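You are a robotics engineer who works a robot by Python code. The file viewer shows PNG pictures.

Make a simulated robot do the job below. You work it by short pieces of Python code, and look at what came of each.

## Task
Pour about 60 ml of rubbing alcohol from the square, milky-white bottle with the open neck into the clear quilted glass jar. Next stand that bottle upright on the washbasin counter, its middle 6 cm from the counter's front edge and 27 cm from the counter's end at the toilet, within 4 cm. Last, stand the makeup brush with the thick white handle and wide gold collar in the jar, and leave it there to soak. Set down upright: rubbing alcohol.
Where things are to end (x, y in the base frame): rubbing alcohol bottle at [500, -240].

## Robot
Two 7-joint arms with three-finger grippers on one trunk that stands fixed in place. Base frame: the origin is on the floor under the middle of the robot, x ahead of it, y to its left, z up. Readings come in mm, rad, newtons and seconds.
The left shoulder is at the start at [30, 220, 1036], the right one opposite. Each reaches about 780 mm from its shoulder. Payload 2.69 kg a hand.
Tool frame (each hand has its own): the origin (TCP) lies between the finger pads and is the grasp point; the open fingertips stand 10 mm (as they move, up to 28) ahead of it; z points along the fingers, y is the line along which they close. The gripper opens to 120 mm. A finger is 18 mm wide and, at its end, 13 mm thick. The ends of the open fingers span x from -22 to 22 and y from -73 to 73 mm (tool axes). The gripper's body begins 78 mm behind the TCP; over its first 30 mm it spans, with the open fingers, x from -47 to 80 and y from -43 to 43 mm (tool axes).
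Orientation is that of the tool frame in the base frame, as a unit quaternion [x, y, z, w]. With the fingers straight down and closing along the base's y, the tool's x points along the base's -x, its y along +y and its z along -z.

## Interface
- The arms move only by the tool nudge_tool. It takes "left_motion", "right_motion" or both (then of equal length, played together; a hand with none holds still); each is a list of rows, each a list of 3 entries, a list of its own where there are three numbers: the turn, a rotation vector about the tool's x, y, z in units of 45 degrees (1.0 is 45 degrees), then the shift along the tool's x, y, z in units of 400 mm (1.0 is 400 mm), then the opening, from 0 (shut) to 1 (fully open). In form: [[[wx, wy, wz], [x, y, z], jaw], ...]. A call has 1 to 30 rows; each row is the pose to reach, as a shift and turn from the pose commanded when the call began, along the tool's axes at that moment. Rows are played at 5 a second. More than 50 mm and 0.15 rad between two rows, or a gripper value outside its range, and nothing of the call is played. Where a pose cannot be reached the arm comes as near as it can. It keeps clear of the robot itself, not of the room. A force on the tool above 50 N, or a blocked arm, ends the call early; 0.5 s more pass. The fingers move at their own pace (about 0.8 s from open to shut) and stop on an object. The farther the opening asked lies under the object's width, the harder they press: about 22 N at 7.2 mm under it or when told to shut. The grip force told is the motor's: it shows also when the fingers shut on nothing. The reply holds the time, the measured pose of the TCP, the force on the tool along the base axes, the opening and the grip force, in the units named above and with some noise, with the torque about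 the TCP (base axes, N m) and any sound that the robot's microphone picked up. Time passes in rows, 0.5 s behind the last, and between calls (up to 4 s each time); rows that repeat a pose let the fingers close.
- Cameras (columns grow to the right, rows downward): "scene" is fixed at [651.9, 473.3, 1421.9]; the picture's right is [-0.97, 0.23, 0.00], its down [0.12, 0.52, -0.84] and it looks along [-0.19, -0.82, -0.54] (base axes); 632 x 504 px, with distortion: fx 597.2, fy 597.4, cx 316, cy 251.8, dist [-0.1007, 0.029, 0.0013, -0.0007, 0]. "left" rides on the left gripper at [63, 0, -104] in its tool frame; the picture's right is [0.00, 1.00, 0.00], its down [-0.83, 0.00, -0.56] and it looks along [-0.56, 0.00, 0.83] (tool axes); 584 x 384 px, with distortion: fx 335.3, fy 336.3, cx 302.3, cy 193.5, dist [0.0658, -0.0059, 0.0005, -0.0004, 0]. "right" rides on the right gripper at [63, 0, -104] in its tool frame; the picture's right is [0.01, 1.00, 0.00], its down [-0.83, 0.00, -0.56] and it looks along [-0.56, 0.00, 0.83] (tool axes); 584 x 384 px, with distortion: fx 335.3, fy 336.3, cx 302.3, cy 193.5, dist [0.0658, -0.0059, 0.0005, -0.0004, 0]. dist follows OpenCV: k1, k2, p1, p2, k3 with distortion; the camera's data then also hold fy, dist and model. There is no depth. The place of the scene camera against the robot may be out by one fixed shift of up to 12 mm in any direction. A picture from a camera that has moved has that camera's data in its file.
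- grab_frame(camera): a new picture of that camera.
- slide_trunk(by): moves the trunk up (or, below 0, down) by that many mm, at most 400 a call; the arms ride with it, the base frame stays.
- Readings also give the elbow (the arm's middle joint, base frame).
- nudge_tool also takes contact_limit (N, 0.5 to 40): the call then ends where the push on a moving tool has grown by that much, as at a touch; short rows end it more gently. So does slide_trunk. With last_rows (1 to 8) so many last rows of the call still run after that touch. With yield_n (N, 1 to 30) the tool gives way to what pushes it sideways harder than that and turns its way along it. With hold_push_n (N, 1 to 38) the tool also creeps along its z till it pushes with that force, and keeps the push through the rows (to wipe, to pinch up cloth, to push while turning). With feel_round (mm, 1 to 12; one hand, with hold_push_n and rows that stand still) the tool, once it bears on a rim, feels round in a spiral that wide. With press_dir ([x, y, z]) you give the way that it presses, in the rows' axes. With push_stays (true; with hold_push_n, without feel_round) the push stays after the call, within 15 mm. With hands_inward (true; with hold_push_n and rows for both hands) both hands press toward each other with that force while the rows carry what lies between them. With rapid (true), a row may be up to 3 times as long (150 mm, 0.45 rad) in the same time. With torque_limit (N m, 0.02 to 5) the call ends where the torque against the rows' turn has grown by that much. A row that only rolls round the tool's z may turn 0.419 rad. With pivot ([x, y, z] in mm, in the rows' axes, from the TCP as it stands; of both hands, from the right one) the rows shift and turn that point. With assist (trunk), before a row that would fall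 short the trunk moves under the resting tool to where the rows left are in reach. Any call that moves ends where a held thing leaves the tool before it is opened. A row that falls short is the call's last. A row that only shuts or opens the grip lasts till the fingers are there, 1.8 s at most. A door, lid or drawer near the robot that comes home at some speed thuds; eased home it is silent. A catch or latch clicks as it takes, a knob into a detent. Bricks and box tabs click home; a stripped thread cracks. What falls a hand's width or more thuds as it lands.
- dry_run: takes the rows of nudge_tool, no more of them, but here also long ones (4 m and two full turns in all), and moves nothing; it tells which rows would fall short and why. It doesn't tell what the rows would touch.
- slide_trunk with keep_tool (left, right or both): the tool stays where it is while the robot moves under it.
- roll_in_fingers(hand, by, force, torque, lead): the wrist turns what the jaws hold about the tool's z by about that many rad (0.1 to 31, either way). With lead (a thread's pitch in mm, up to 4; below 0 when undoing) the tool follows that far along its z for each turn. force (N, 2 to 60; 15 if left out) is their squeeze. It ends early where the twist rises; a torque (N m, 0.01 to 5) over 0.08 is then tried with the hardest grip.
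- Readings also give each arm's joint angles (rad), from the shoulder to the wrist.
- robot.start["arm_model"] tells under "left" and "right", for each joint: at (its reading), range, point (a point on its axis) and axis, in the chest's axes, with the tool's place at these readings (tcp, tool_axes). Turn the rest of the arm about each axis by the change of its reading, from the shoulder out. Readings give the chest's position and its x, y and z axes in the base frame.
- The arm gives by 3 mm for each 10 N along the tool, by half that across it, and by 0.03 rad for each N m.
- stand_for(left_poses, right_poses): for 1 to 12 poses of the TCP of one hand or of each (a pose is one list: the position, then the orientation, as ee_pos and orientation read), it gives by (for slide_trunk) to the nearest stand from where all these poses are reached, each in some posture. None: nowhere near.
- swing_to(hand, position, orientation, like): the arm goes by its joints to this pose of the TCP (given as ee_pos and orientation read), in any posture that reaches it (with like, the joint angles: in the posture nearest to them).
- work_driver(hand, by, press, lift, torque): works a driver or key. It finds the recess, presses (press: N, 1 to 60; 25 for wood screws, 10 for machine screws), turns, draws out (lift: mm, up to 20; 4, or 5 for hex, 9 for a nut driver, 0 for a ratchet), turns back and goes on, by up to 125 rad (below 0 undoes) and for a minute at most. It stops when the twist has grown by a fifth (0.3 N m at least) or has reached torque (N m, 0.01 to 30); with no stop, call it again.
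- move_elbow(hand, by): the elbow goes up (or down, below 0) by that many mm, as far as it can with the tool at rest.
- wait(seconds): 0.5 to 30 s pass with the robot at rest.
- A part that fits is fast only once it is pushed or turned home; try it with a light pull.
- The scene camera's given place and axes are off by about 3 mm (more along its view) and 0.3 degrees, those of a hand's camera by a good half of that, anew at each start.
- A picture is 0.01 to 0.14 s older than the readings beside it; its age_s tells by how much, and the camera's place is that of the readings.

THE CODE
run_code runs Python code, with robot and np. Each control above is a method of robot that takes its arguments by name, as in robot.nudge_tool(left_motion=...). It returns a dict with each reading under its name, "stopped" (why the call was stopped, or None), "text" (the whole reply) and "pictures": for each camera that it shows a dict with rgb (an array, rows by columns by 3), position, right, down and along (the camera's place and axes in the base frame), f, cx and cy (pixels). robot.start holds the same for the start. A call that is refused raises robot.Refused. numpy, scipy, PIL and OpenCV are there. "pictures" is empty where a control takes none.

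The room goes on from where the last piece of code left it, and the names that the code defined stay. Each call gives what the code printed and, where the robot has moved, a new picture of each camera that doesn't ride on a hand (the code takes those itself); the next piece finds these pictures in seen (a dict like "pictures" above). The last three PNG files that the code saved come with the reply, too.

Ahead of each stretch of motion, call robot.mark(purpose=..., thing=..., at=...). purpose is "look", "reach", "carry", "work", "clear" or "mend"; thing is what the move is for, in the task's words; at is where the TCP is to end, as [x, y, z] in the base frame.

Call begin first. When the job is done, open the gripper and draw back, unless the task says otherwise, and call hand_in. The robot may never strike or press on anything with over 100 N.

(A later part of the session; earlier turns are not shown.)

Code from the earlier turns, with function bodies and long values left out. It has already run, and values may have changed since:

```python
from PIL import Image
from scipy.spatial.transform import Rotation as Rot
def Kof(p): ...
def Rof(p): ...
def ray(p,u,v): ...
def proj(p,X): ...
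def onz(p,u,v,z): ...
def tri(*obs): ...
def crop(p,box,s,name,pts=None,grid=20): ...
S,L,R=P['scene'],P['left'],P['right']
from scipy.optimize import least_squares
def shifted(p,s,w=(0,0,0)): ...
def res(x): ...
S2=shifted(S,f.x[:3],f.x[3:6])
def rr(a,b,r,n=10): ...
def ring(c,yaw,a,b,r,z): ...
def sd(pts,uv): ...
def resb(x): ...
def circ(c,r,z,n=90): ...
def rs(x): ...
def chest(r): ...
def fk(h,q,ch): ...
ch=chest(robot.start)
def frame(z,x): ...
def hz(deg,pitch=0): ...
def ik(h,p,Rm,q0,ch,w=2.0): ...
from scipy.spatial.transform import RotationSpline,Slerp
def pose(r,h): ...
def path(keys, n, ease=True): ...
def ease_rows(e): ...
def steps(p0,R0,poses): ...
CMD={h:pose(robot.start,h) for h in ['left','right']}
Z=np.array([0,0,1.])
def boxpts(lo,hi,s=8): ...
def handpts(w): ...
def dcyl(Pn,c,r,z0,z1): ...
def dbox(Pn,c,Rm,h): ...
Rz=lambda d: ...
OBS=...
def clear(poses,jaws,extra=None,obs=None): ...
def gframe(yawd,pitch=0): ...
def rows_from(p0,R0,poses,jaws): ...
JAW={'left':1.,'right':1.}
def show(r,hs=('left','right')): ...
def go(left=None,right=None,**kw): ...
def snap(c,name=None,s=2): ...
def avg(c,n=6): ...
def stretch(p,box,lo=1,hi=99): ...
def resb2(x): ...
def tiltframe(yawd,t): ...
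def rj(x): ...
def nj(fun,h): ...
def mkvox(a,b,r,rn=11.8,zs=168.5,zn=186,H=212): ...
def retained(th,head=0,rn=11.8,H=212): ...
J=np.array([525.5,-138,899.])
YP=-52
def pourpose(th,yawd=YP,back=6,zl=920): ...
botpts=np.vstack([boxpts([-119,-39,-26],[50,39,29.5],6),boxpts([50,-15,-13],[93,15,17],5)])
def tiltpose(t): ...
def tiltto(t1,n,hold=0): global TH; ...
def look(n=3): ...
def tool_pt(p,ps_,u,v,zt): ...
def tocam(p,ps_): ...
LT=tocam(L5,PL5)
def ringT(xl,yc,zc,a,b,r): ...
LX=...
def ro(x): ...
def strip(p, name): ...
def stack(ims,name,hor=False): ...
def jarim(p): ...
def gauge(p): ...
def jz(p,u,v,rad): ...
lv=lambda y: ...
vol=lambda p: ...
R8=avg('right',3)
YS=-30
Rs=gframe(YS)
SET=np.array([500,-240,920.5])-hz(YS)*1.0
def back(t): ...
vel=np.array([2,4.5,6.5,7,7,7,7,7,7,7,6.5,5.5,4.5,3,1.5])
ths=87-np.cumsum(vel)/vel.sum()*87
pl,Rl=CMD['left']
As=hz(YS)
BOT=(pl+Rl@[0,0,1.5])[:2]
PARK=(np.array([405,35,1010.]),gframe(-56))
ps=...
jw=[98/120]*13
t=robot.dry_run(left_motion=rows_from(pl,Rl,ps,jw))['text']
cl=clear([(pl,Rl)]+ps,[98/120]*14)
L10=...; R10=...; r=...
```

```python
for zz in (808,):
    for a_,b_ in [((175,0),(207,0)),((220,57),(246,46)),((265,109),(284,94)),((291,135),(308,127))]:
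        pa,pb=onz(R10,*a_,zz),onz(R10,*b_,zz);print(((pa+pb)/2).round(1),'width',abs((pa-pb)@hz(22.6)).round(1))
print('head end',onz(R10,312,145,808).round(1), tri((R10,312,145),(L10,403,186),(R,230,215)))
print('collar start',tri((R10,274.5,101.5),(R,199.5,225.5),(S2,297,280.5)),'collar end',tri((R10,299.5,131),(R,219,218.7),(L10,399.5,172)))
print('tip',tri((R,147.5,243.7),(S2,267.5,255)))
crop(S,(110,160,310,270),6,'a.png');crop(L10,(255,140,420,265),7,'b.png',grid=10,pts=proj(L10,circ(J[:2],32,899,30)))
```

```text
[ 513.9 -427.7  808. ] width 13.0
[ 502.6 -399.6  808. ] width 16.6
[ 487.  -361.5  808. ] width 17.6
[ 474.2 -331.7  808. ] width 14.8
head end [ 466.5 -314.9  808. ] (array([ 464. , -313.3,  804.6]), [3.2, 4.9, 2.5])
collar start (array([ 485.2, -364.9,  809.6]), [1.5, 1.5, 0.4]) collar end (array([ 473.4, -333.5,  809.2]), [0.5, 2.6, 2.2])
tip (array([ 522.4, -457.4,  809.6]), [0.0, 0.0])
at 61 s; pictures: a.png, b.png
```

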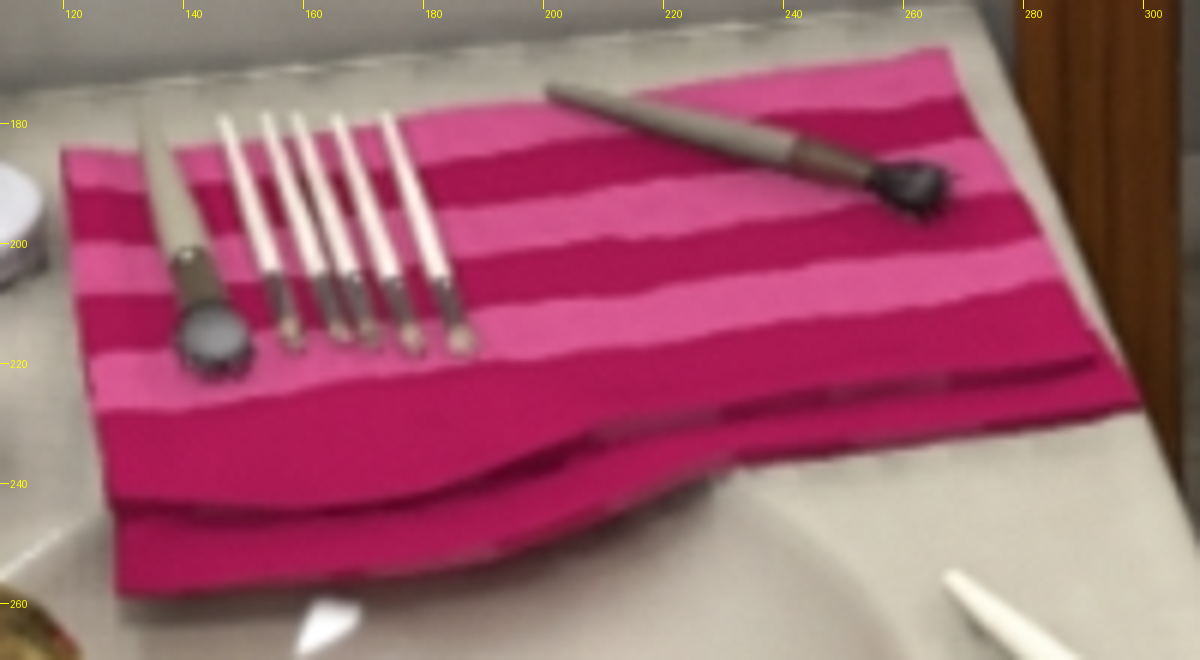

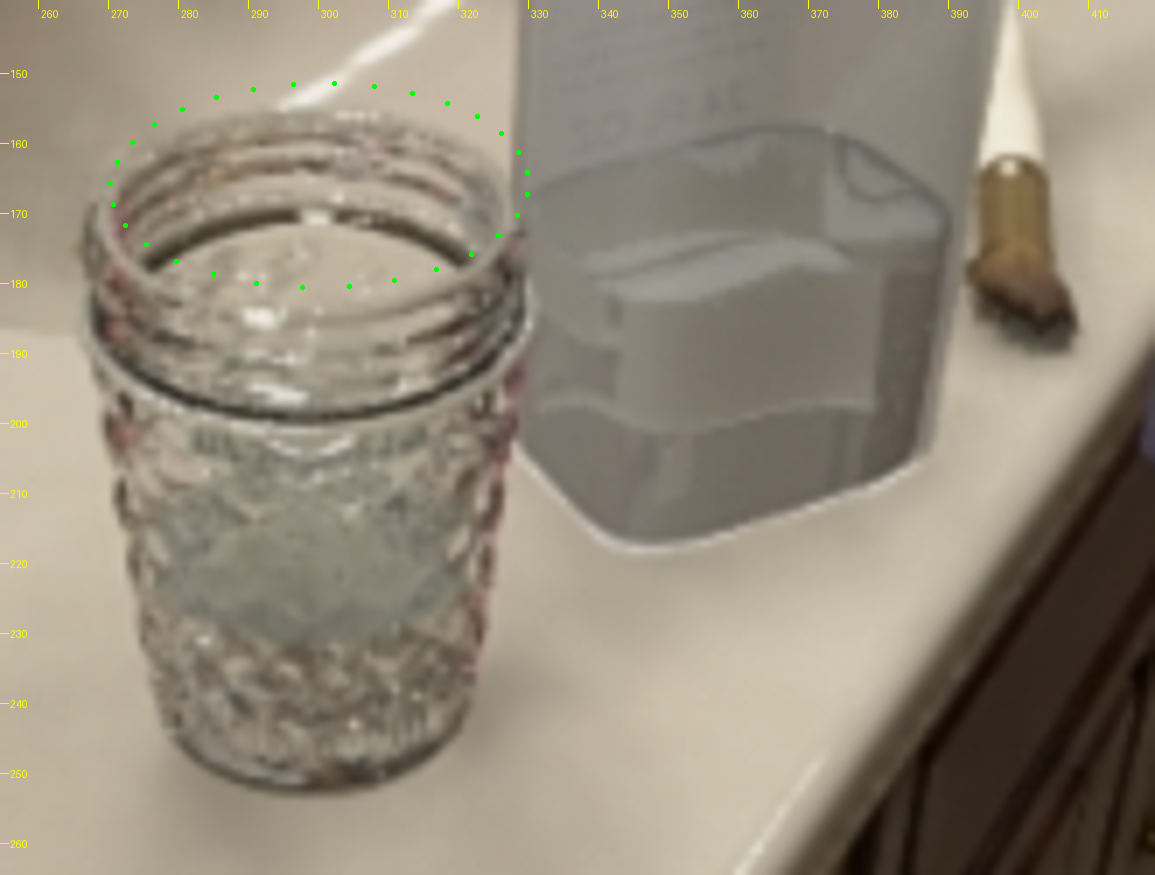

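```python
hb=hz(112.5);TIP=np.array([523.8,-457.3,809.5]);GB=TIP+hb*33;GB[2]=831.5;Rb=tiltframe(112.5,0);print(GB)
BH=np.array([-121,0,22.])   # head end in the tool frame
brpts=np.vstack([boxpts([-100,-9,13],[33,9,31],5),boxpts([-121,-13,10],[-100,13,34],5)])
def jarpose(headz,dx,yawd,pitch):
    R_=frame(hz(yawd,pitch),Z);return np.r_[J[:2],headz]+hz(yawd)*dx-R_@BH,R_
pr,Rr=CMD['right']
psg=path([(pr,Rr),(GB+np.array([-4,1,42.]),tiltframe(110,2)),(GB,Rb)],9);jg=np.r_[np.linspace(110,42,6),[40,40,40]]/120
print(steps(pr,Rr,psg),clear(psg,jg))
OB2={k:OBS[k] for k in ('bottle','shampoo','counter')}
for yd in (0,10,20):
    fin=jarpose(811,-10,yd,15);top=jarpose(912,0,yd,15)
    Rm_=Slerp([0,1],Rot.from_matrix([Rb,top[1]]))
    keys=[(GB,Rb),(GB+Z*60+np.array([-3,0,0]),Rm_(.05).as_matrix()),(np.array([480,-380,1040.]),Rm_(.4).as_matrix()),(np.array([485,-250,1135.]),Rm_(.8).as_matrix()),(top[0]+np.array([-3,-8,60]),top[1]),top]
    pc=path(keys,22)
    seq=psg[2::3]+pc+[fin,(fin[0]-hz(yd)*60+Z*40,fin[1])]
    print(yd,steps(GB,Rb,pc),clear(pc[1:],[.12]*21,extra=brpts,obs=OB2),'\n fin',fin[0].round(),clear([fin],[.3]))
    print(robot.dry_run(right_motion=rows_from(pr,Rr,seq,[.3]*len(seq)))['text'])
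    q=np.array(r['right_joint angles'])
    for i,(p,Rm) in enumerate(seq):
        q,e=ik('right',p,Rm,q,ch)
        if i in (2,14,24,25): print('  ',q.round(2),round(e,1),fk('right',q,ch)[2][3].round())
```

```text
[ 511.17144673 -426.81197543  831.5       ]
(np.float64(32.6), 0.109) {'shampoo': (307.0, 8), 'jar': (193.6, 8), 'stand': (298.9, 8), 'ball': (321.0, 8), 'counter': (4.5, 8), 'bottle': (85.3, 8)}
0 (np.float64(34.2), 0.103) {'bottle': (11.8, 14), 'shampoo': (61.3, 20), 'counter': (26.8, 0)} 
 fin [ 526. -138.  934.] {'shampoo': (44.2, 0), 'jar': (5.5, 0), 'stand': (164.2, 0), 'ball': (93.9, 0), 'counter': (104.5, 0), 'bottle': (17.0, 0)}
every row is in reach
   [ 2.04  0.85  1.28  0.95 -1.39 -1.51 -1.88] 0.0 [ 241. -420. 1064.]
   [ 2.63  1.1   1.45  1.93 -1.77 -1.58 -1.83] 0.0 [ 147. -467. 1142.]
   [ 2.3   0.73  1.3   2.18 -2.64 -1.35 -1.46] 0.0 [ 246. -395. 1127.]
   [ 2.47  0.46  0.7   2.23 -2.86 -1.32 -0.85] 0.3 [ 264. -334. 1170.]
10 (np.float64(35.7), 0.107) {'bottle': (12.7, 14), 'shampoo': (56.5, 20), 'counter': (28.2, 0)} 
 fin [ 526. -138.  934.] {'shampoo': (41.3, 0), 'jar': (5.5, 0), 'stand': (165.9, 0), 'ball': (95.5, 0), 'counter': (104.5, 0), 'bottle': (10.8, 0)}
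right hand would fall short: row 26, 27 (row 26: joint 5 at its end (1 is at the shoulder); short by 41.0 mm and 0.0 rad; another posture of the arm reaches the last pose; with assist the robot looks for a place from which the rows are in reach)
   [ 2.04  0.85  1.28  0.95 -1.39 -1.51 -1.88] 0.0 [ 241. -420. 1064.]
   [ 2.61  1.16  1.49  1.93 -1.73 -1.51 -1.95] 0.0 [ 136. -476. 1129.]
   [ 2.22  0.87  1.38  2.2  -2.66 -1.12 -1.62] 0.0 [ 228. -425. 1103.]
   [ 1.75  0.91  1.63  2.24 -2.86 -1.17 -1.73] 22.7 [ 230. -432. 1013.]
20 (np.float64(37.4), 0.112) {'bottle': (11.4, 15), 'shampoo': (53.2, 20), 'counter': (29.8, 0)} 
 fin [ 526. -138.  934.] {'shampoo': (40.9, 0), 'jar': (5.5, 0), 'stand': (161.4, 0), 'ball': (98.4, 0), 'counter': (104.5, 0), 'bottle': (3.4, 0)}
every row is in reach
   [ 2.04  0.85  1.28  0.95 -1.39 -1.51 -1.88] 0.0 [ 241. -420. 1064.]
   [ 2.59  1.22  1.51  1.92 -1.67 -1.44 -2.07] 0.0 [ 126. -484. 1118.]
   [ 2.14  0.98  1.46  2.18 -2.6  -0.87 -1.81] 0.0 [ 209. -446. 1083.]
   [ 1.16  0.9   2.23  2.22 -2.86 -0.95 -2.17] 0.3 [ 191. -434.  920.]
at 61 s; pictures: scene
```

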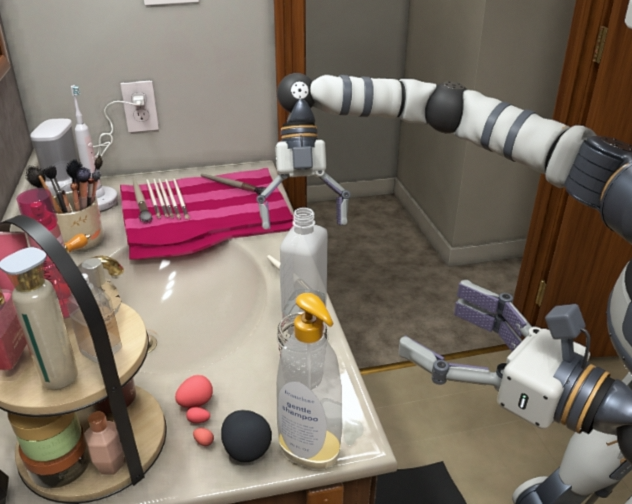

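```python
def carry(yd,pt,n=22):
    top=jarpose(914,-1,yd,pt)
    Rm_=Slerp([0,1],Rot.from_matrix([Rb,top[1]]))
    keys=[(GB,Rb),(GB+Z*60+np.array([-3,0,0]),Rm_(.05).as_matrix()),(np.array([480,-385,1040.]),Rm_(.38).as_matrix()),(np.array([478,-265,1150.]),Rm_(.75).as_matrix()),(top[0]+np.array([-6,-8,68]),top[1]),top]
    return path(keys,n)
for yd,pt in [(0,15),(-10,15),(-20,15),(0,19),(-10,19),(-20,19)]:
    fin=jarpose(811,-13,yd,pt);pc=carry(yd,pt)
    seq=psg[2::3]+pc+path([pc[-1],fin],3,ease=False)+[(fin[0]-hz(yd)*55+Z*45,fin[1])]
    q=np.array(r['right_joint angles']);qs=[]
    for i,(p,Rm) in enumerate(seq):
        q,e=ik('right',p,Rm,q,ch);qs.append(q)
    print(yd,pt,clear(pc[1:],[.12]*21,extra=brpts,obs=OB2),{k:v[0] for k,v in clear([fin],[.3]).items()},robot.dry_run(right_motion=rows_from(pr,Rr,seq,[.3]*len(seq)))['text'][:110])
    for q in qs[-5],qs[-2],qs[-1]: print('    ',q.round(2),fk('right',q,ch)[2][3].round())
```

```text
0 15 {'bottle': (20.2, 14), 'shampoo': (62.2, 20), 'counter': (27.1, 0)} {'shampoo': 44.7, 'jar': 5.5, 'stand': 167.2, 'ball': 95.5, 'counter': 104.5, 'bottle': 17.0} every row is in reach
     [ 2.31  0.74  1.3   2.19 -2.63 -1.35 -1.46] [ 245. -395. 1128.]
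     [ 2.48  0.46  0.7   2.24 -2.86 -1.33 -0.85] [ 263. -334. 1171.]
     [ 2.65  0.52  0.76  2.47 -2.71 -1.42 -0.88] [ 232. -347. 1206.]
-10 15 {'bottle': (20.3, 14), 'shampoo': (67.6, 20), 'counter': (25.8, 0)} {'shampoo': 48.6, 'jar': 5.5, 'stand': 162.1, 'ball': 94.8, 'counter': 104.5, 'bottle': 23.3} every row is in reach
     [ 2.37  0.59  1.23  2.13 -2.55 -1.53 -1.32] [ 260. -359. 1151.]
     [ 2.16  0.53  1.08  2.18 -2.81 -1.62 -1.12] [ 286. -347. 1099.]
     [ 2.26  0.53  1.19  2.37 -2.65 -1.8  -1.12] [ 279. -345. 1127.]
-20 15 {'bottle': (21.1, 14), 'shampoo': (71.3, 20), 'counter': (24.7, 0)} {'shampoo': 50.7, 'jar': 5.5, 'stand': 158.1, 'ball': 95.3, 'counter': 104.5, 'bottle': 26.3} every row is in reach
     [ 2.41  0.44  1.18  2.03 -2.44 -1.68 -1.21] [ 271. -321. 1168.]
     [ 2.21  0.37  1.04  2.07 -2.63 -1.76 -0.99] [ 299. -303. 1115.]
     [ 2.3   0.34  1.17  2.23 -2.46 -1.93 -0.98] [ 293. -293. 1143.]
0 19 {'bottle': (23.7, 14), 'shampoo': (61.4, 20), 'counter': (26.8, 0)} {'shampoo': 43.9, 'jar': 3.2, 'stand': 158.5, 'ball': 90.0, 'counter': 102.2, 'bottle': 17.0} every row is in reach
     [ 2.32  0.72  1.32  2.12 -2.52 -1.31 -1.53] [ 246. -392. 1132.]
     [ 2.1   0.71  1.19  2.2  -2.84 -1.37 -1.33] [ 263. -391. 1080.]
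     [ 2.22  0.76  1.26  2.42 -2.69 -1.53 -1.34] [ 248. -401. 1107.]
-10 19 {'bottle': (24.1, 14), 'shampoo': (67.7, 20), 'counter': (25.5, 0)} {'shampoo': 48.6, 'jar': 3.2, 'stand': 153.7, 'ball': 90.3, 'counter': 102.2, 'bottle': 21.5} every row is in reach
     [ 2.38  0.59  1.26  2.07 -2.46 -1.48 -1.38] [ 259. -360. 1153.]
     [ 2.18  0.55  1.12  2.14 -2.72 -1.55 -1.17] [ 283. -351. 1102.]
     [ 2.28  0.55  1.22  2.33 -2.56 -1.72 -1.16] [ 274. -351. 1131.]
-20 19 {'bottle': (25.1, 14), 'shampoo': (68.9, 20), 'counter': (24.3, 0)} {'shampoo': 50.7, 'jar': 3.2, 'stand': 150.4, 'ball': 92.2, 'counter': 102.2, 'bottle': 25.8} every row is in reach
     [ 2.41  0.46  1.21  1.98 -2.37 -1.62 -1.27] [ 269. -325. 1168.]
     [ 2.22  0.4   1.07  2.04 -2.57 -1.68 -1.04] [ 296. -311. 1118.]
     [ 2.31  0.37  1.19  2.2  -2.4  -1.85 -1.02] [ 288. -302. 1147.]
at 61 s; pictures: scene
```

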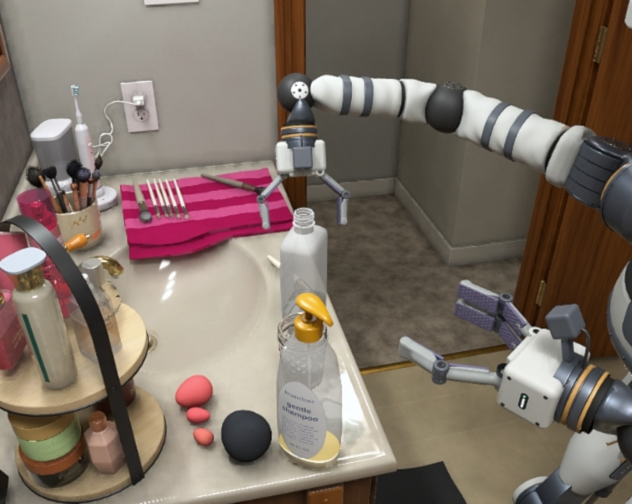

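```python
robot.mark(purpose='reach',thing='makeup brush with white handle and gold collar',at=GB.round(1).tolist())
psg=path([(pr,Rr),(GB+np.array([-3,1,40.]),tiltframe(111,1.5)),(GB+Z*1.5,Rb)],9,ease=2.5)
print(steps(pr,Rr,psg),clear(psg,jg),np.array([p for p,_ in psg]).round())
r=go(right=(psg,list(jg)));show(r,['right'])
R11=snap('right','r.png')
pg,Rg2=pose(r,'right');RT=tocam(R11,(pg,Rg2))
```

```text
(np.float64(36.1), 0.118) {'shampoo': (307.0, 8), 'jar': (193.7, 8), 'stand': (298.9, 8), 'ball': (321.2, 8), 'counter': (6.0, 8), 'bottle': (85.3, 8)} [[ 464. -415.  902.]
 [ 470. -417.  907.]
 [ 479. -419.  913.]
 [ 487. -421.  915.]
 [ 495. -422.  913.]
 [ 503. -424.  900.]
 [ 509. -426.  864.]
 [ 511. -427.  841.]
 [ 511. -427.  833.]]
t 64.3 stopped None
right [ 511.7 -425.4  832.9] err [ 0.5  1.4 -0.1] [-0.22  0.29 -0.07] F [-0.1, -0.8, 0.7] T [0.02, 0.02, -0.01] w 40.5 0.1 q [2.061, 0.843, 1.274, 0.955, -1.382, -1.515, -1.876] elb [242.0, -418.8, 1062.2]
at 64 s; pictures: scene, r.png
```

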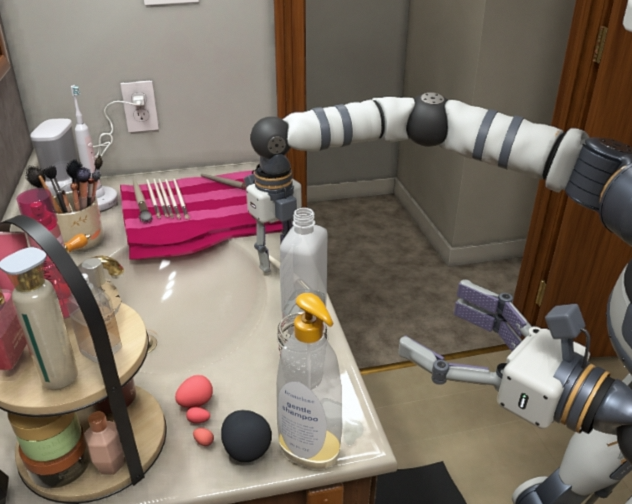

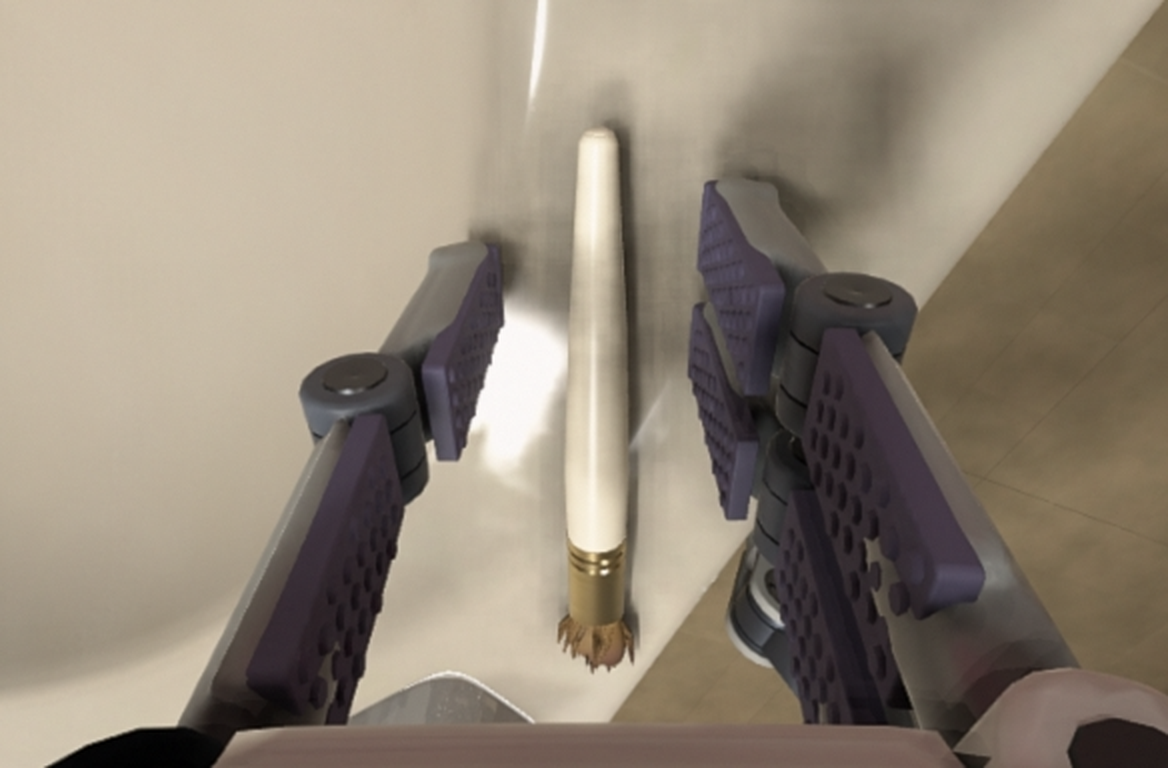

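```python
def inT(u,v,zt):
    o,d=ray(RT,u,v);return (o+d*(zt-o[2])/d[2]).round(1)
print('tip',inT(299,64,23.5),'collar',inT(298.5,270,23.5),'head',inT(299,335,23.5))
r=go(right=([(GB-hb*1.0,Rb)],[4/120]));show(r,['right'])
R12=snap('right','r.png')
```

```text
tip [32.3 -1.9 23.5] collar [-74.   -2.2  23.5] head [-131.6   -1.9   23.5]
t 65.4 stopped None
right [ 512.5 -427.   831. ] err [ 0.9  0.7 -0.5] [-0.22  0.29 -0.07] F [0.0, -0.6, -0.1] T [-0.01, 0.01, 0.02] w 11.6 16.1 q [2.056, 0.841, 1.272, 0.946, -1.381, -1.511, -1.883] elb [243.3, -418.5, 1064.0]
at 65 s; pictures: scene, r.png
```

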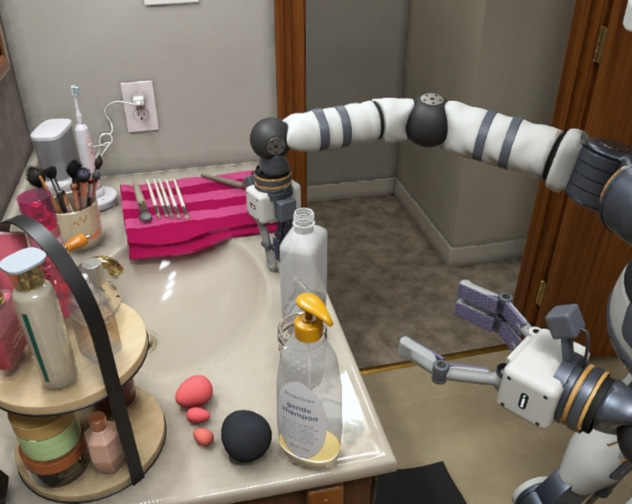

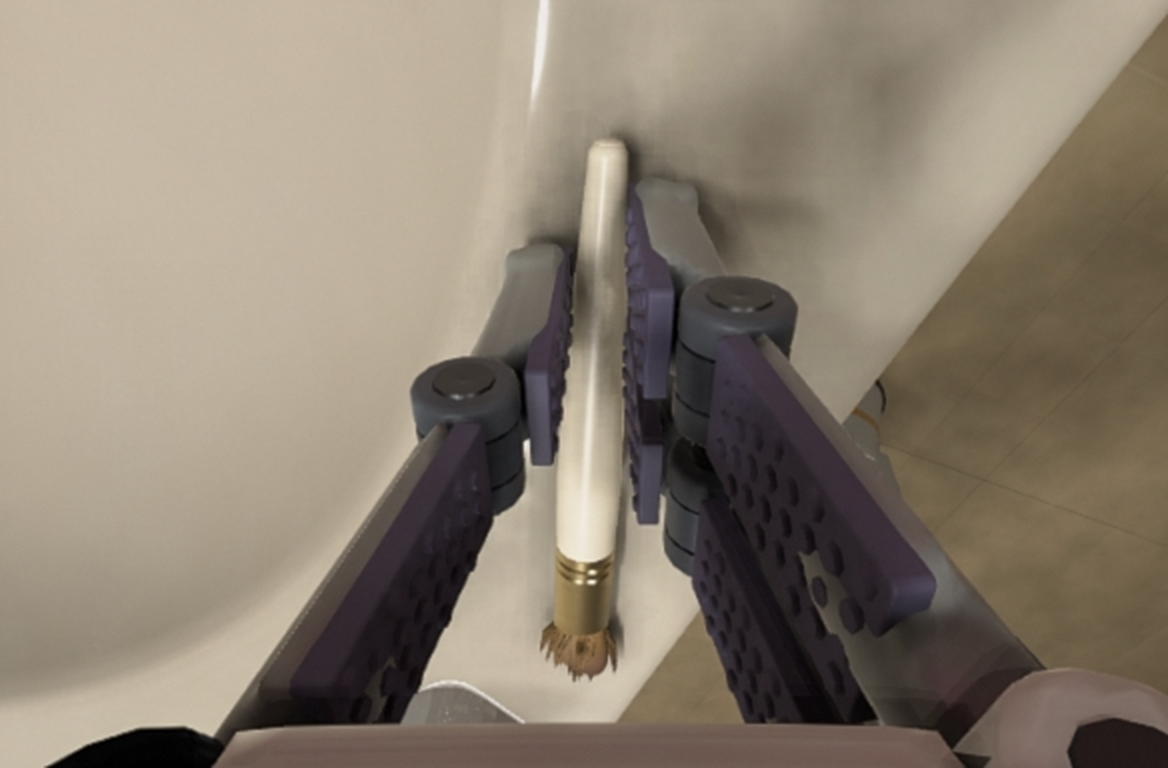

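```python
print('tip',inT(304,70,21.5),'collar',inT(292.5,275,21.5),'head',inT(290,339,21.5))
BH=np.array([-127,-6,21.5]);YD,PT=-14,15
brpts=np.vstack([boxpts([-105,-14,12],[33,9,31],5),boxpts([-132,-21,10],[-105,9,34],5)])
top=jarpose(917,-1,YD,PT);pr,Rr=CMD['right']
Rm_=Slerp([0,1],Rot.from_matrix([Rr,top[1]]))
keys=[(pr,Rr),(pr+np.array([-3,-2,60]),Rm_(.03).as_matrix()),(np.array([478,-392,1040.]),Rm_(.36).as_matrix()),(np.array([466,-270,1158.]),Rm_(.75).as_matrix()),(top[0]+np.array([-8,-6,66]),top[1]),top]
pc=path(keys,23,ease=2.5)
cl=clear(pc,[.12]*23,extra=brpts,obs={k:OBS[k] for k in ('bottle','shampoo','counter','jar')})
print(steps(pr,Rr,pc),cl);print(np.array([p for p,_ in pc]).round()[::2])
t=robot.dry_run(right_motion=rows_from(pr,Rr,pc+[jarpose(809,-10,YD,PT)],[4/120]*24))['text'];print(t)
if t.startswith('every') and cl['bottle'][0]>18:
    robot.mark(purpose='carry',thing='makeup brush with white handle and gold collar',at=jarpose(810,-10,YD,PT)[0].round(1).tolist())
    r=go(right=(pc,4/120));show(r,['right'])
    R13=snap('right','r.png');L13=snap('left','l.png')
```

```text
tip [30.7 -0.1 21.5] collar [-75.7  -5.4  21.5] head [-132.7   -7.5   21.5]
(np.float64(32.4), 0.097) {'bottle': (22.2, 0), 'shampoo': (68.6, 20), 'counter': (2.5, 0), 'jar': (8.9, 22)}
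[[ 511. -428.  838.]
 [ 509. -430.  890.]
 [ 500. -422.  953.]
 [ 489. -408. 1001.]
 [ 476. -389. 1046.]
 [ 462. -361. 1095.]
 [ 456. -321. 1138.]
 [ 466. -271. 1158.]
 [ 490. -216. 1156.]
 [ 519. -165. 1129.]
 [ 533. -146. 1071.]
 [ 535. -147. 1045.]]
every row is in reach
t 70.4 stopped None
right [ 537.6 -145.5 1043.5] err [ 2.8  1.  -1.7] [ 0.19 -0.29  0.12] F [-0.7, 0.2, -0.6] T [0.01, -0.01, 0.02] w 11.6 16.2 q [2.433, 0.538, 1.19, 2.089, -2.482, -1.569, -1.274] elb [259.4, -348.2, 1164.5]
at 70 s; pictures: scene, r.png, l.png
```

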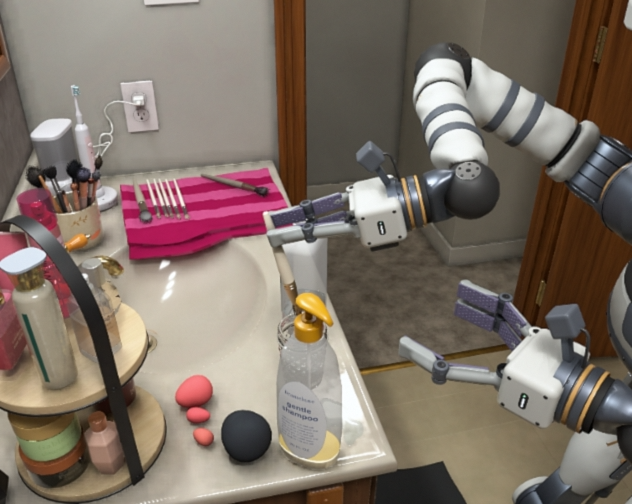

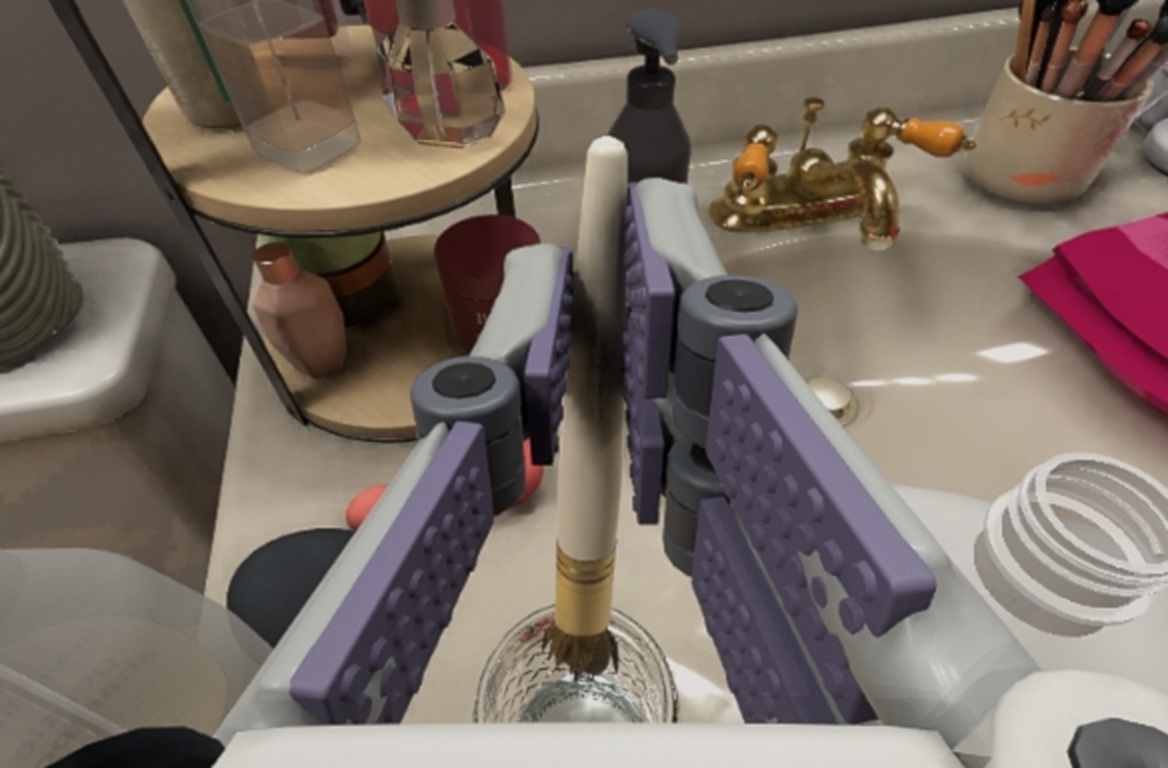

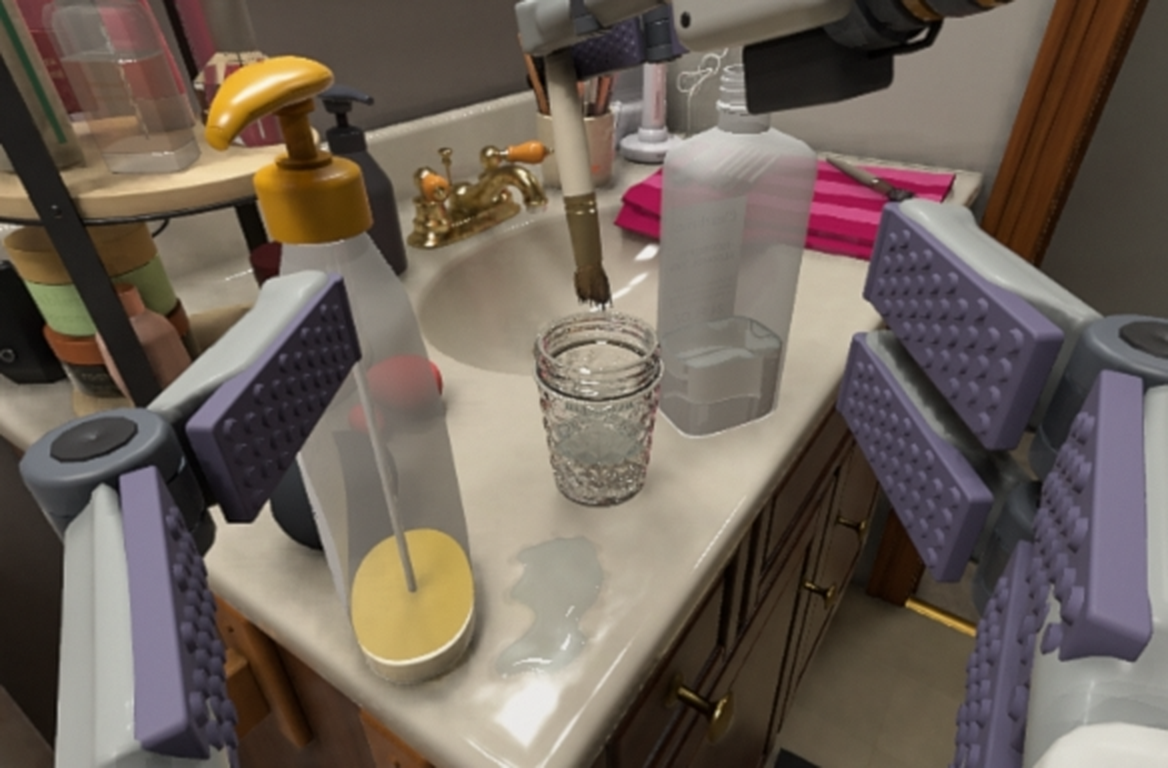

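```python
pg,Rg2=pose(r,'right');hd=tri((L13,297,150),(R13,290,337));print(hd,'tool',(Rg2.T@(hd[0]-pg)).round(1),'model',(pg+Rg2@BH).round(1))
print('jar in R13',[onz(R13,*q,898).round(1) for q in [(238.5,355),(339,355),(289,301)]])
low=jarpose(822,-11,YD,PT)
ps=path([CMD['right'],low],6)
print(clear(ps,[.1]*6))
r=go(right=(ps,4/120));show(r,['right'])
if not r['stopped'] and np.linalg.norm(r['right_ft_force'])<2.5:
    r=go(right=([jarpose(z,-12,YD,PT) for z in (818,814,811,808,805,802)],4/120),contact_limit=2);show(r,['right'])
pg,Rg2=pose(r,'right');print('head',(pg+Rg2@BH).round(1))
R14=snap('right','r.png');L14=snap('left');crop(L14,(220,60,420,270),5,'l.png')
```

```text
(array([ 526.3, -133. ,  918.7]), [0.2, 0.2]) tool [-124.3   -8.9   18.3] model [ 527.9 -136.4  915.2]
jar in R13 [array([530.8, -99.3, 898. ]), array([ 515.1, -162.3,  898. ]), array([ 557.7, -138.4,  898. ])]
{'shampoo': (67.7, 2), 'jar': (21.8, 5), 'stand': (153.4, 0), 'ball': (116.4, 5), 'counter': (120.8, 5), 'bottle': (30.9, 3)}
t 72.2 stopped None
right [ 528.2 -143.4  949.3] err [ 3.1  0.7 -0.9] [ 0.2  -0.03 -0.04] F [-0.2, -0.1, 0.8] T [-0.03, 0.03, 0.01] w 11.6 16.9 q [2.302, 0.454, 0.995, 2.142, -2.662, -1.62, -1.019] elb [282.8, -325.0, 1133.0]
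t 73.4 stopped stopped in row 4 (right hand): the force on the tool changed by as much as was asked; the commanded pose now lies on the row's line, as far along as the tool got
right [ 525.  -143.4  942.5] err [0. 0. 0.] [0. 0. 0.] F [1.2, -0.2, 0.3] T [0.03, -0.02, 0.02] w 11.6 16.0 q [2.279, 0.443, 0.977, 2.136, -2.681, -1.623, -0.997] elb [283.8, -320.3, 1132.8]
head [ 514.8 -134.2  814.3]
at 73 s; pictures: scene, r.png, l.png
```

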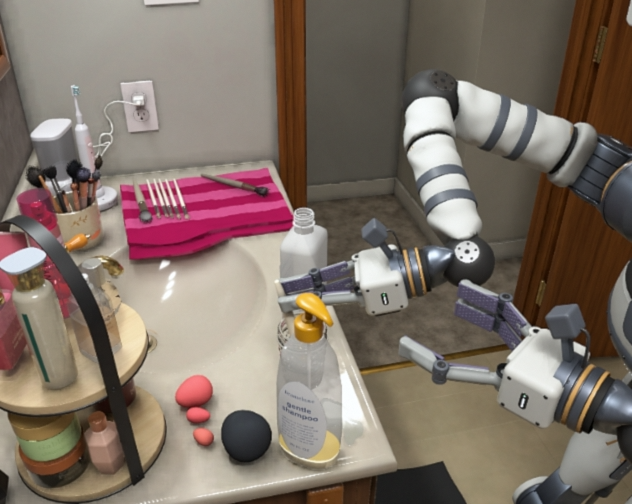

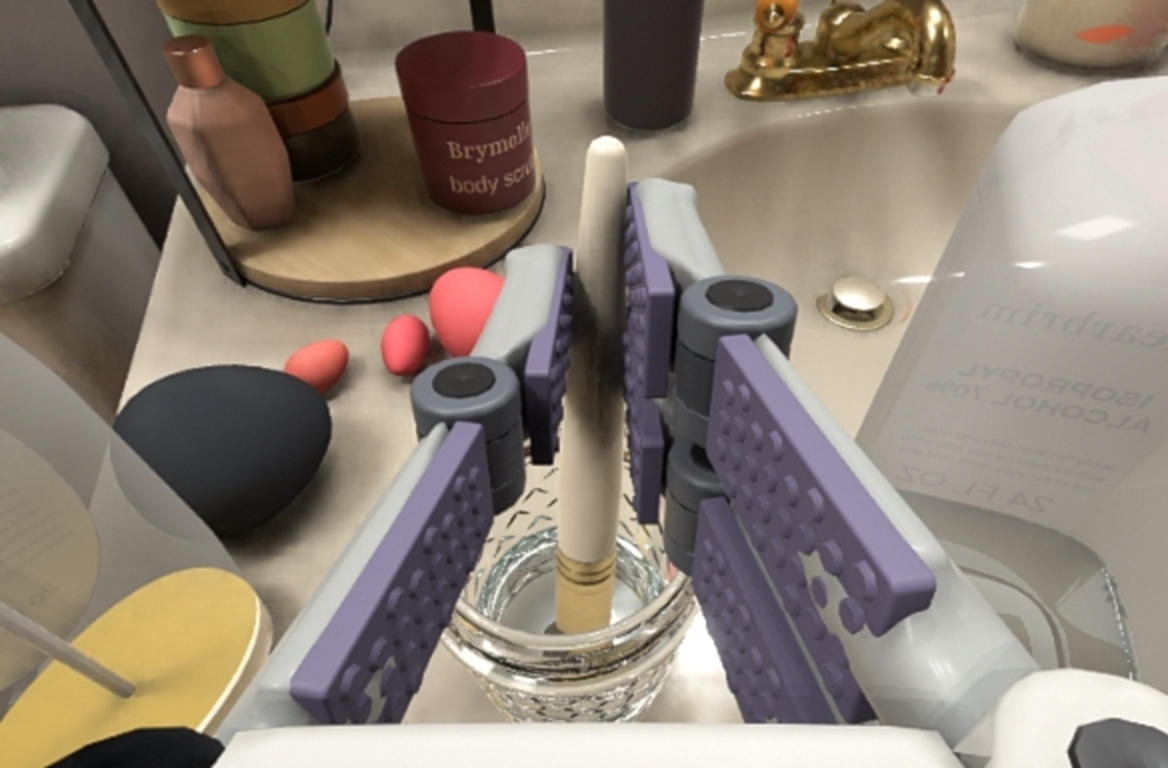

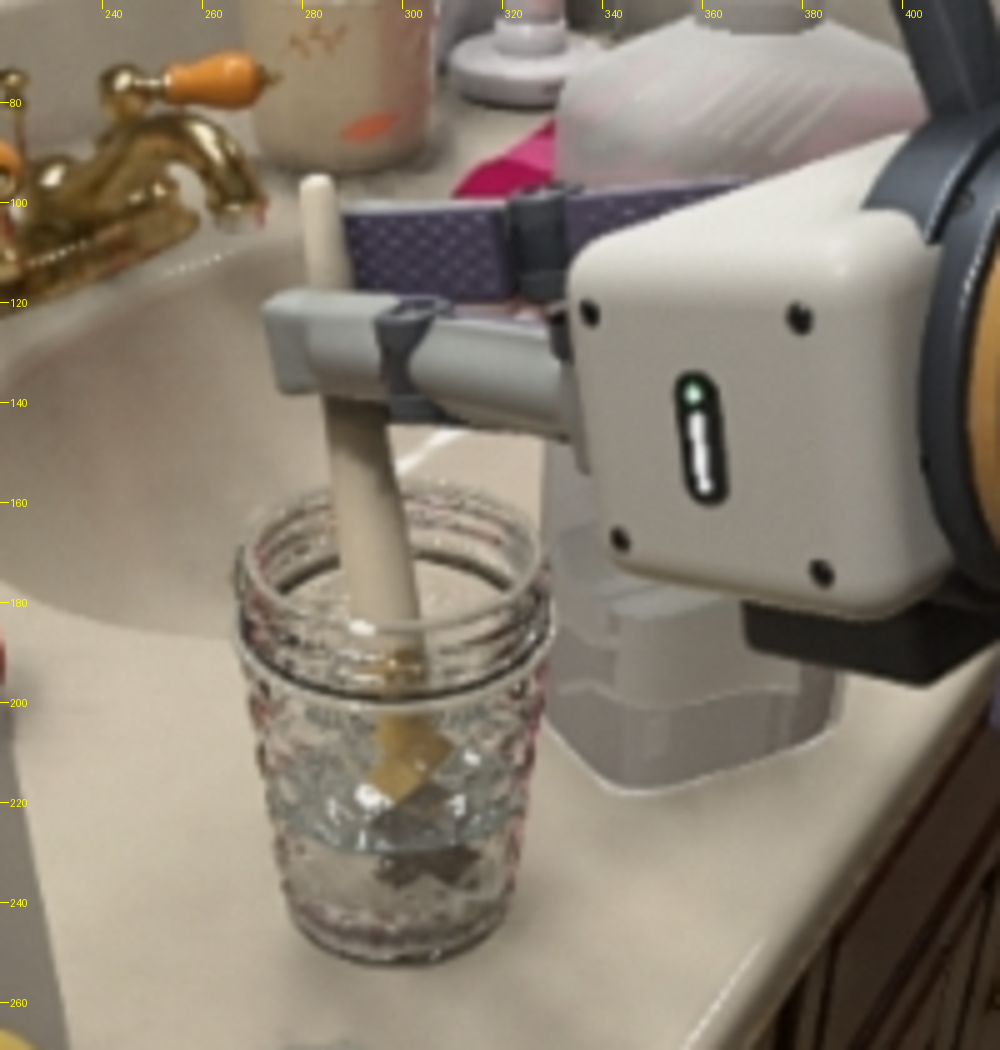

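```python
pr,Rr=CMD['right'];zt=Rr[:,2]
ENDR=(np.array([458,-165,1085.]),frame(hz(-8,22),Z))
ps=path([(pr,Rr),(pr-zt*40+Z*8,Rr),(np.array([462,-137,1010.]),frame(hz(-12,18),Z)),ENDR],9)
jw=list(np.array([34,34,34,36,45,60,80,100,110])/120)
print(steps(pr,Rr,ps),clear(ps,jw));print(np.array([p for p,_ in ps]).round())
t=robot.dry_run(right_motion=rows_from(pr,Rr,ps,jw))['text'];print(t)
robot.mark(purpose='clear',thing='makeup brush with white handle and gold collar',at=ENDR[0].tolist())
r=go(right=([(pr,Rr)],[34/120]));show(r,['right'])
L15=snap('left');crop(L15,(220,60,420,270),5,'a.png')
if t.startswith('every') and min(v[0] for v in clear(ps,jw).values())>10:
    r=go(right=(ps,jw));show(r,['right'])
R16=snap('right','r.png');L16=snap('left','l.png')
```

```text
(np.float64(25.7), 0.034) {'shampoo': (56.0, 0), 'jar': (16.3, 0), 'stand': (164.5, 0), 'ball': (106.9, 0), 'counter': (115.3, 0), 'bottle': (19.9, 2)}
[[ 519. -142.  945.]
 [ 502. -137.  952.]
 [ 482. -133.  967.]
 [ 469. -134.  989.]
 [ 461. -138. 1013.]
 [ 458. -145. 1038.]
 [ 457. -154. 1062.]
 [ 458. -162. 1079.]
 [ 458. -165. 1085.]]
every row is in reach
t 74.0 stopped None
right [ 525.  -143.5  942.2] err [ 0.  -0.1 -0.3] [0. 0. 0.] F [0.4, 0.8, 0.6] T [-0.03, -0.01, 0.02] w 34.6 0.1 q [2.278, 0.443, 0.977, 2.138, -2.681, -1.623, -0.997] elb [283.8, -320.3, 1132.8]
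t 77.0 stopped None
right [ 459.4 -163.8 1086.3] err [1.4 1.2 1.3] [-0.02  0.4   0.08] F [-0.3, 0.2, -0.1] T [0.03, 0.01, 0.0] w 109.4 0.0 q [2.733, 0.731, 1.229, 2.32, -2.122, -1.478, -1.395] elb [190.4, -396.5, 1205.7]
at 77 s; pictures: scene, a.png, r.png, l.png
```

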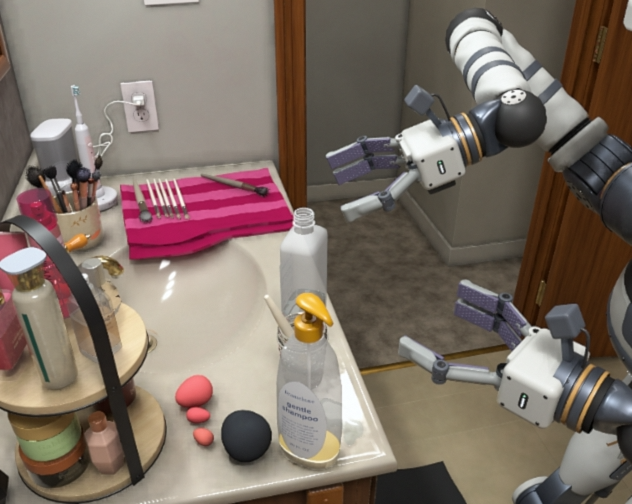

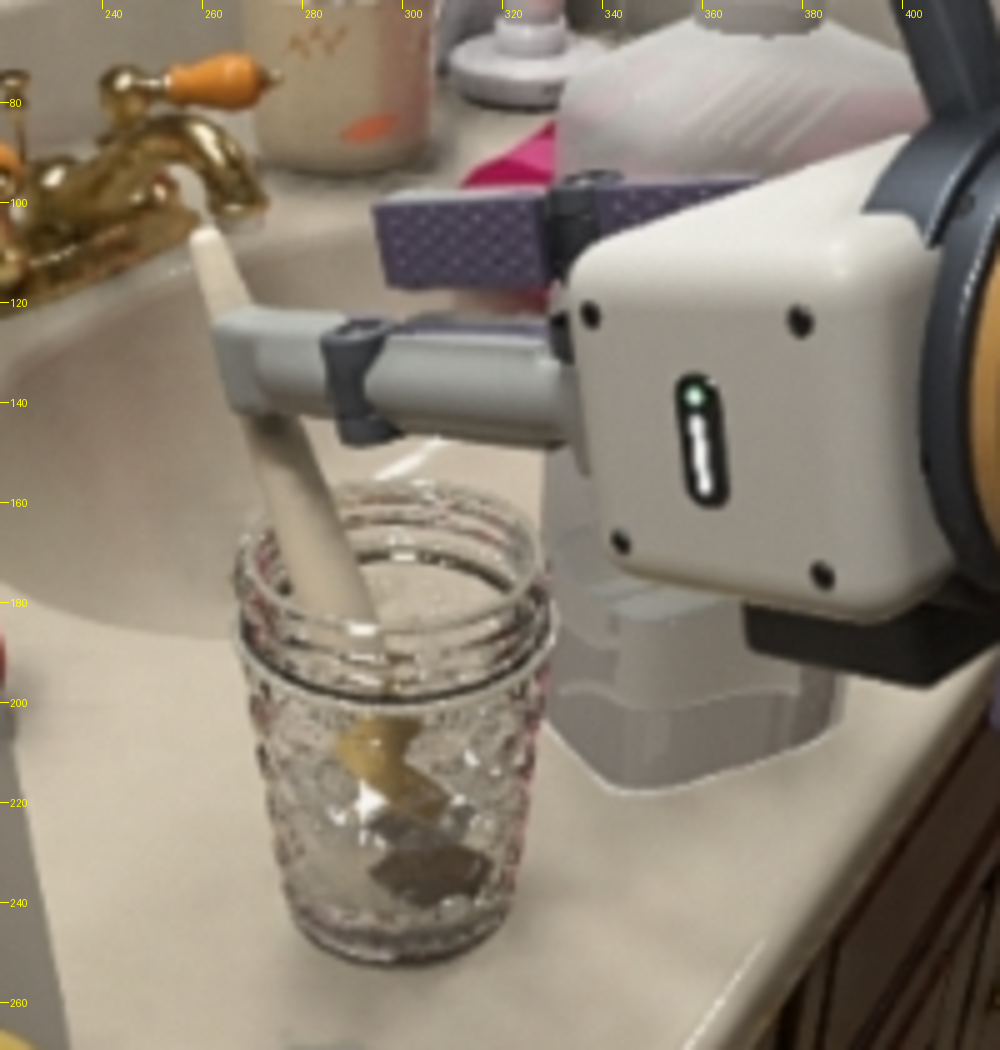

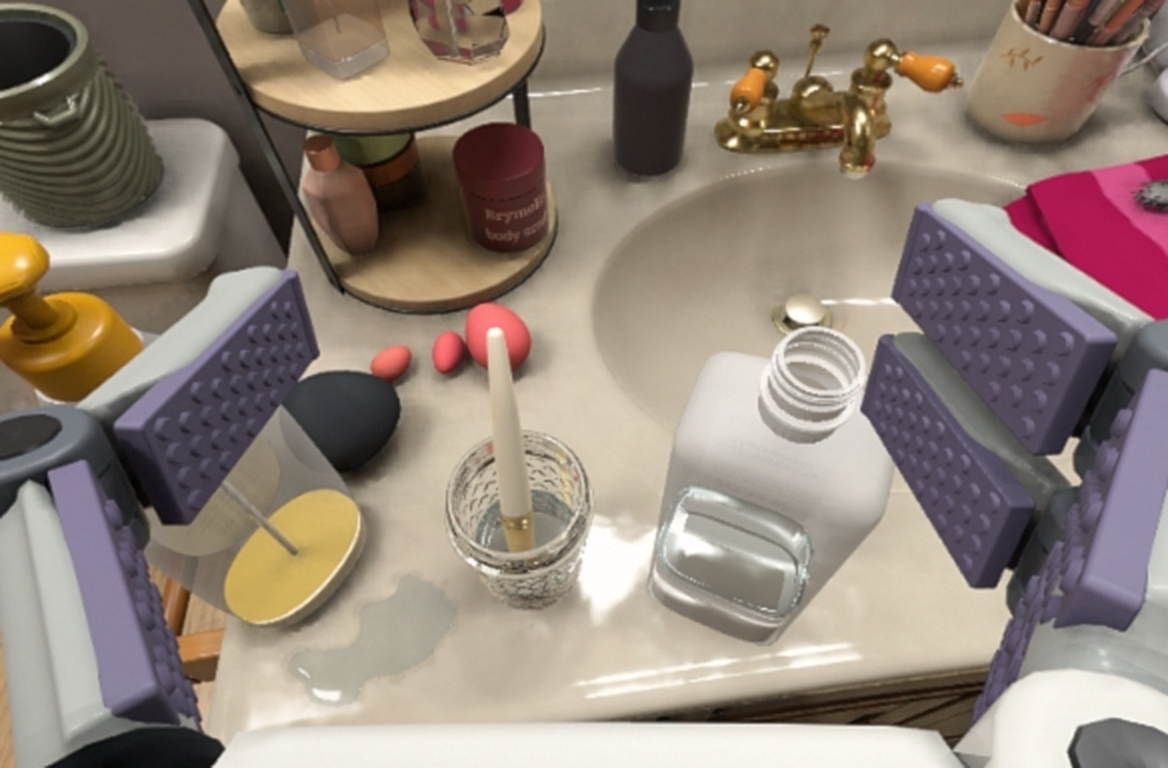

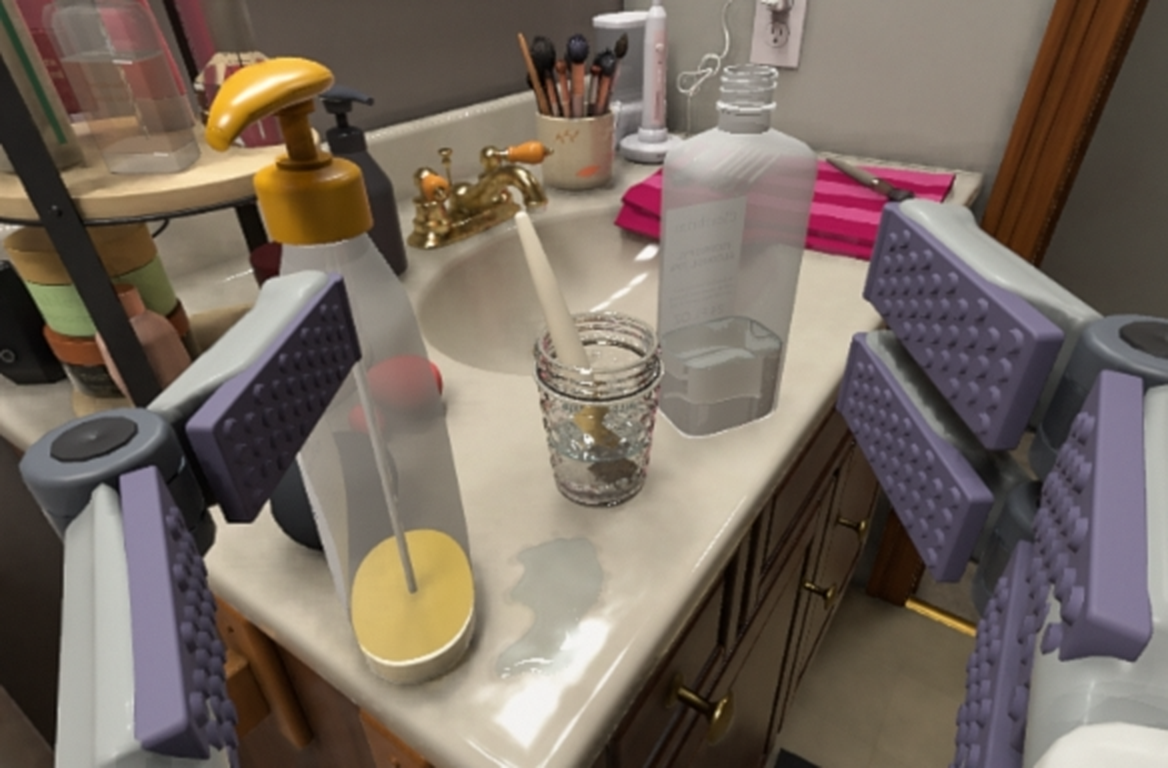

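```python
Sf=avg('scene',3)
print('bottle mouth',tri((R16,409.5,181),(L16,374.5,34.5),(Sf,303.7,214)))
outl2=[(216.5,328),(220,303),(226,281),(235,269),(255,263),(300,260.5),(345,261),(365,267),(376,282),(384,305),(388.5,330),(383,348),(362,357.5),(310,360.5),(260,360),(232,353)]
def rl2(x): u=proj(LT,ringT(x[0],*LX));return np.array([sd(u,q) for q in outl2])
f2=least_squares(rl2,[-66.],jac=nj(rl2,[.1]));print('level drop',-50.5-f2.x[0],'ml',(-50.5-f2.x[0])*3.75,np.abs(f2.fun).max())
Lf=snap('left');print('brush still',np.abs(Lf['rgb'].astype(int)-L16['rgb'])[95:255,250:335].mean())
stack([S['rgb'],Sf['rgb']],'a.png',True)
```

```text
bottle mouth (array([ 499.3, -235.8, 1014.6]), [1.3, 1.1, 0.3])
level drop 16.398340356101897 ml 61.493776335382115 2.301097599309129
brush still 3.894754901960784
at 77 s; pictures: a.png
```

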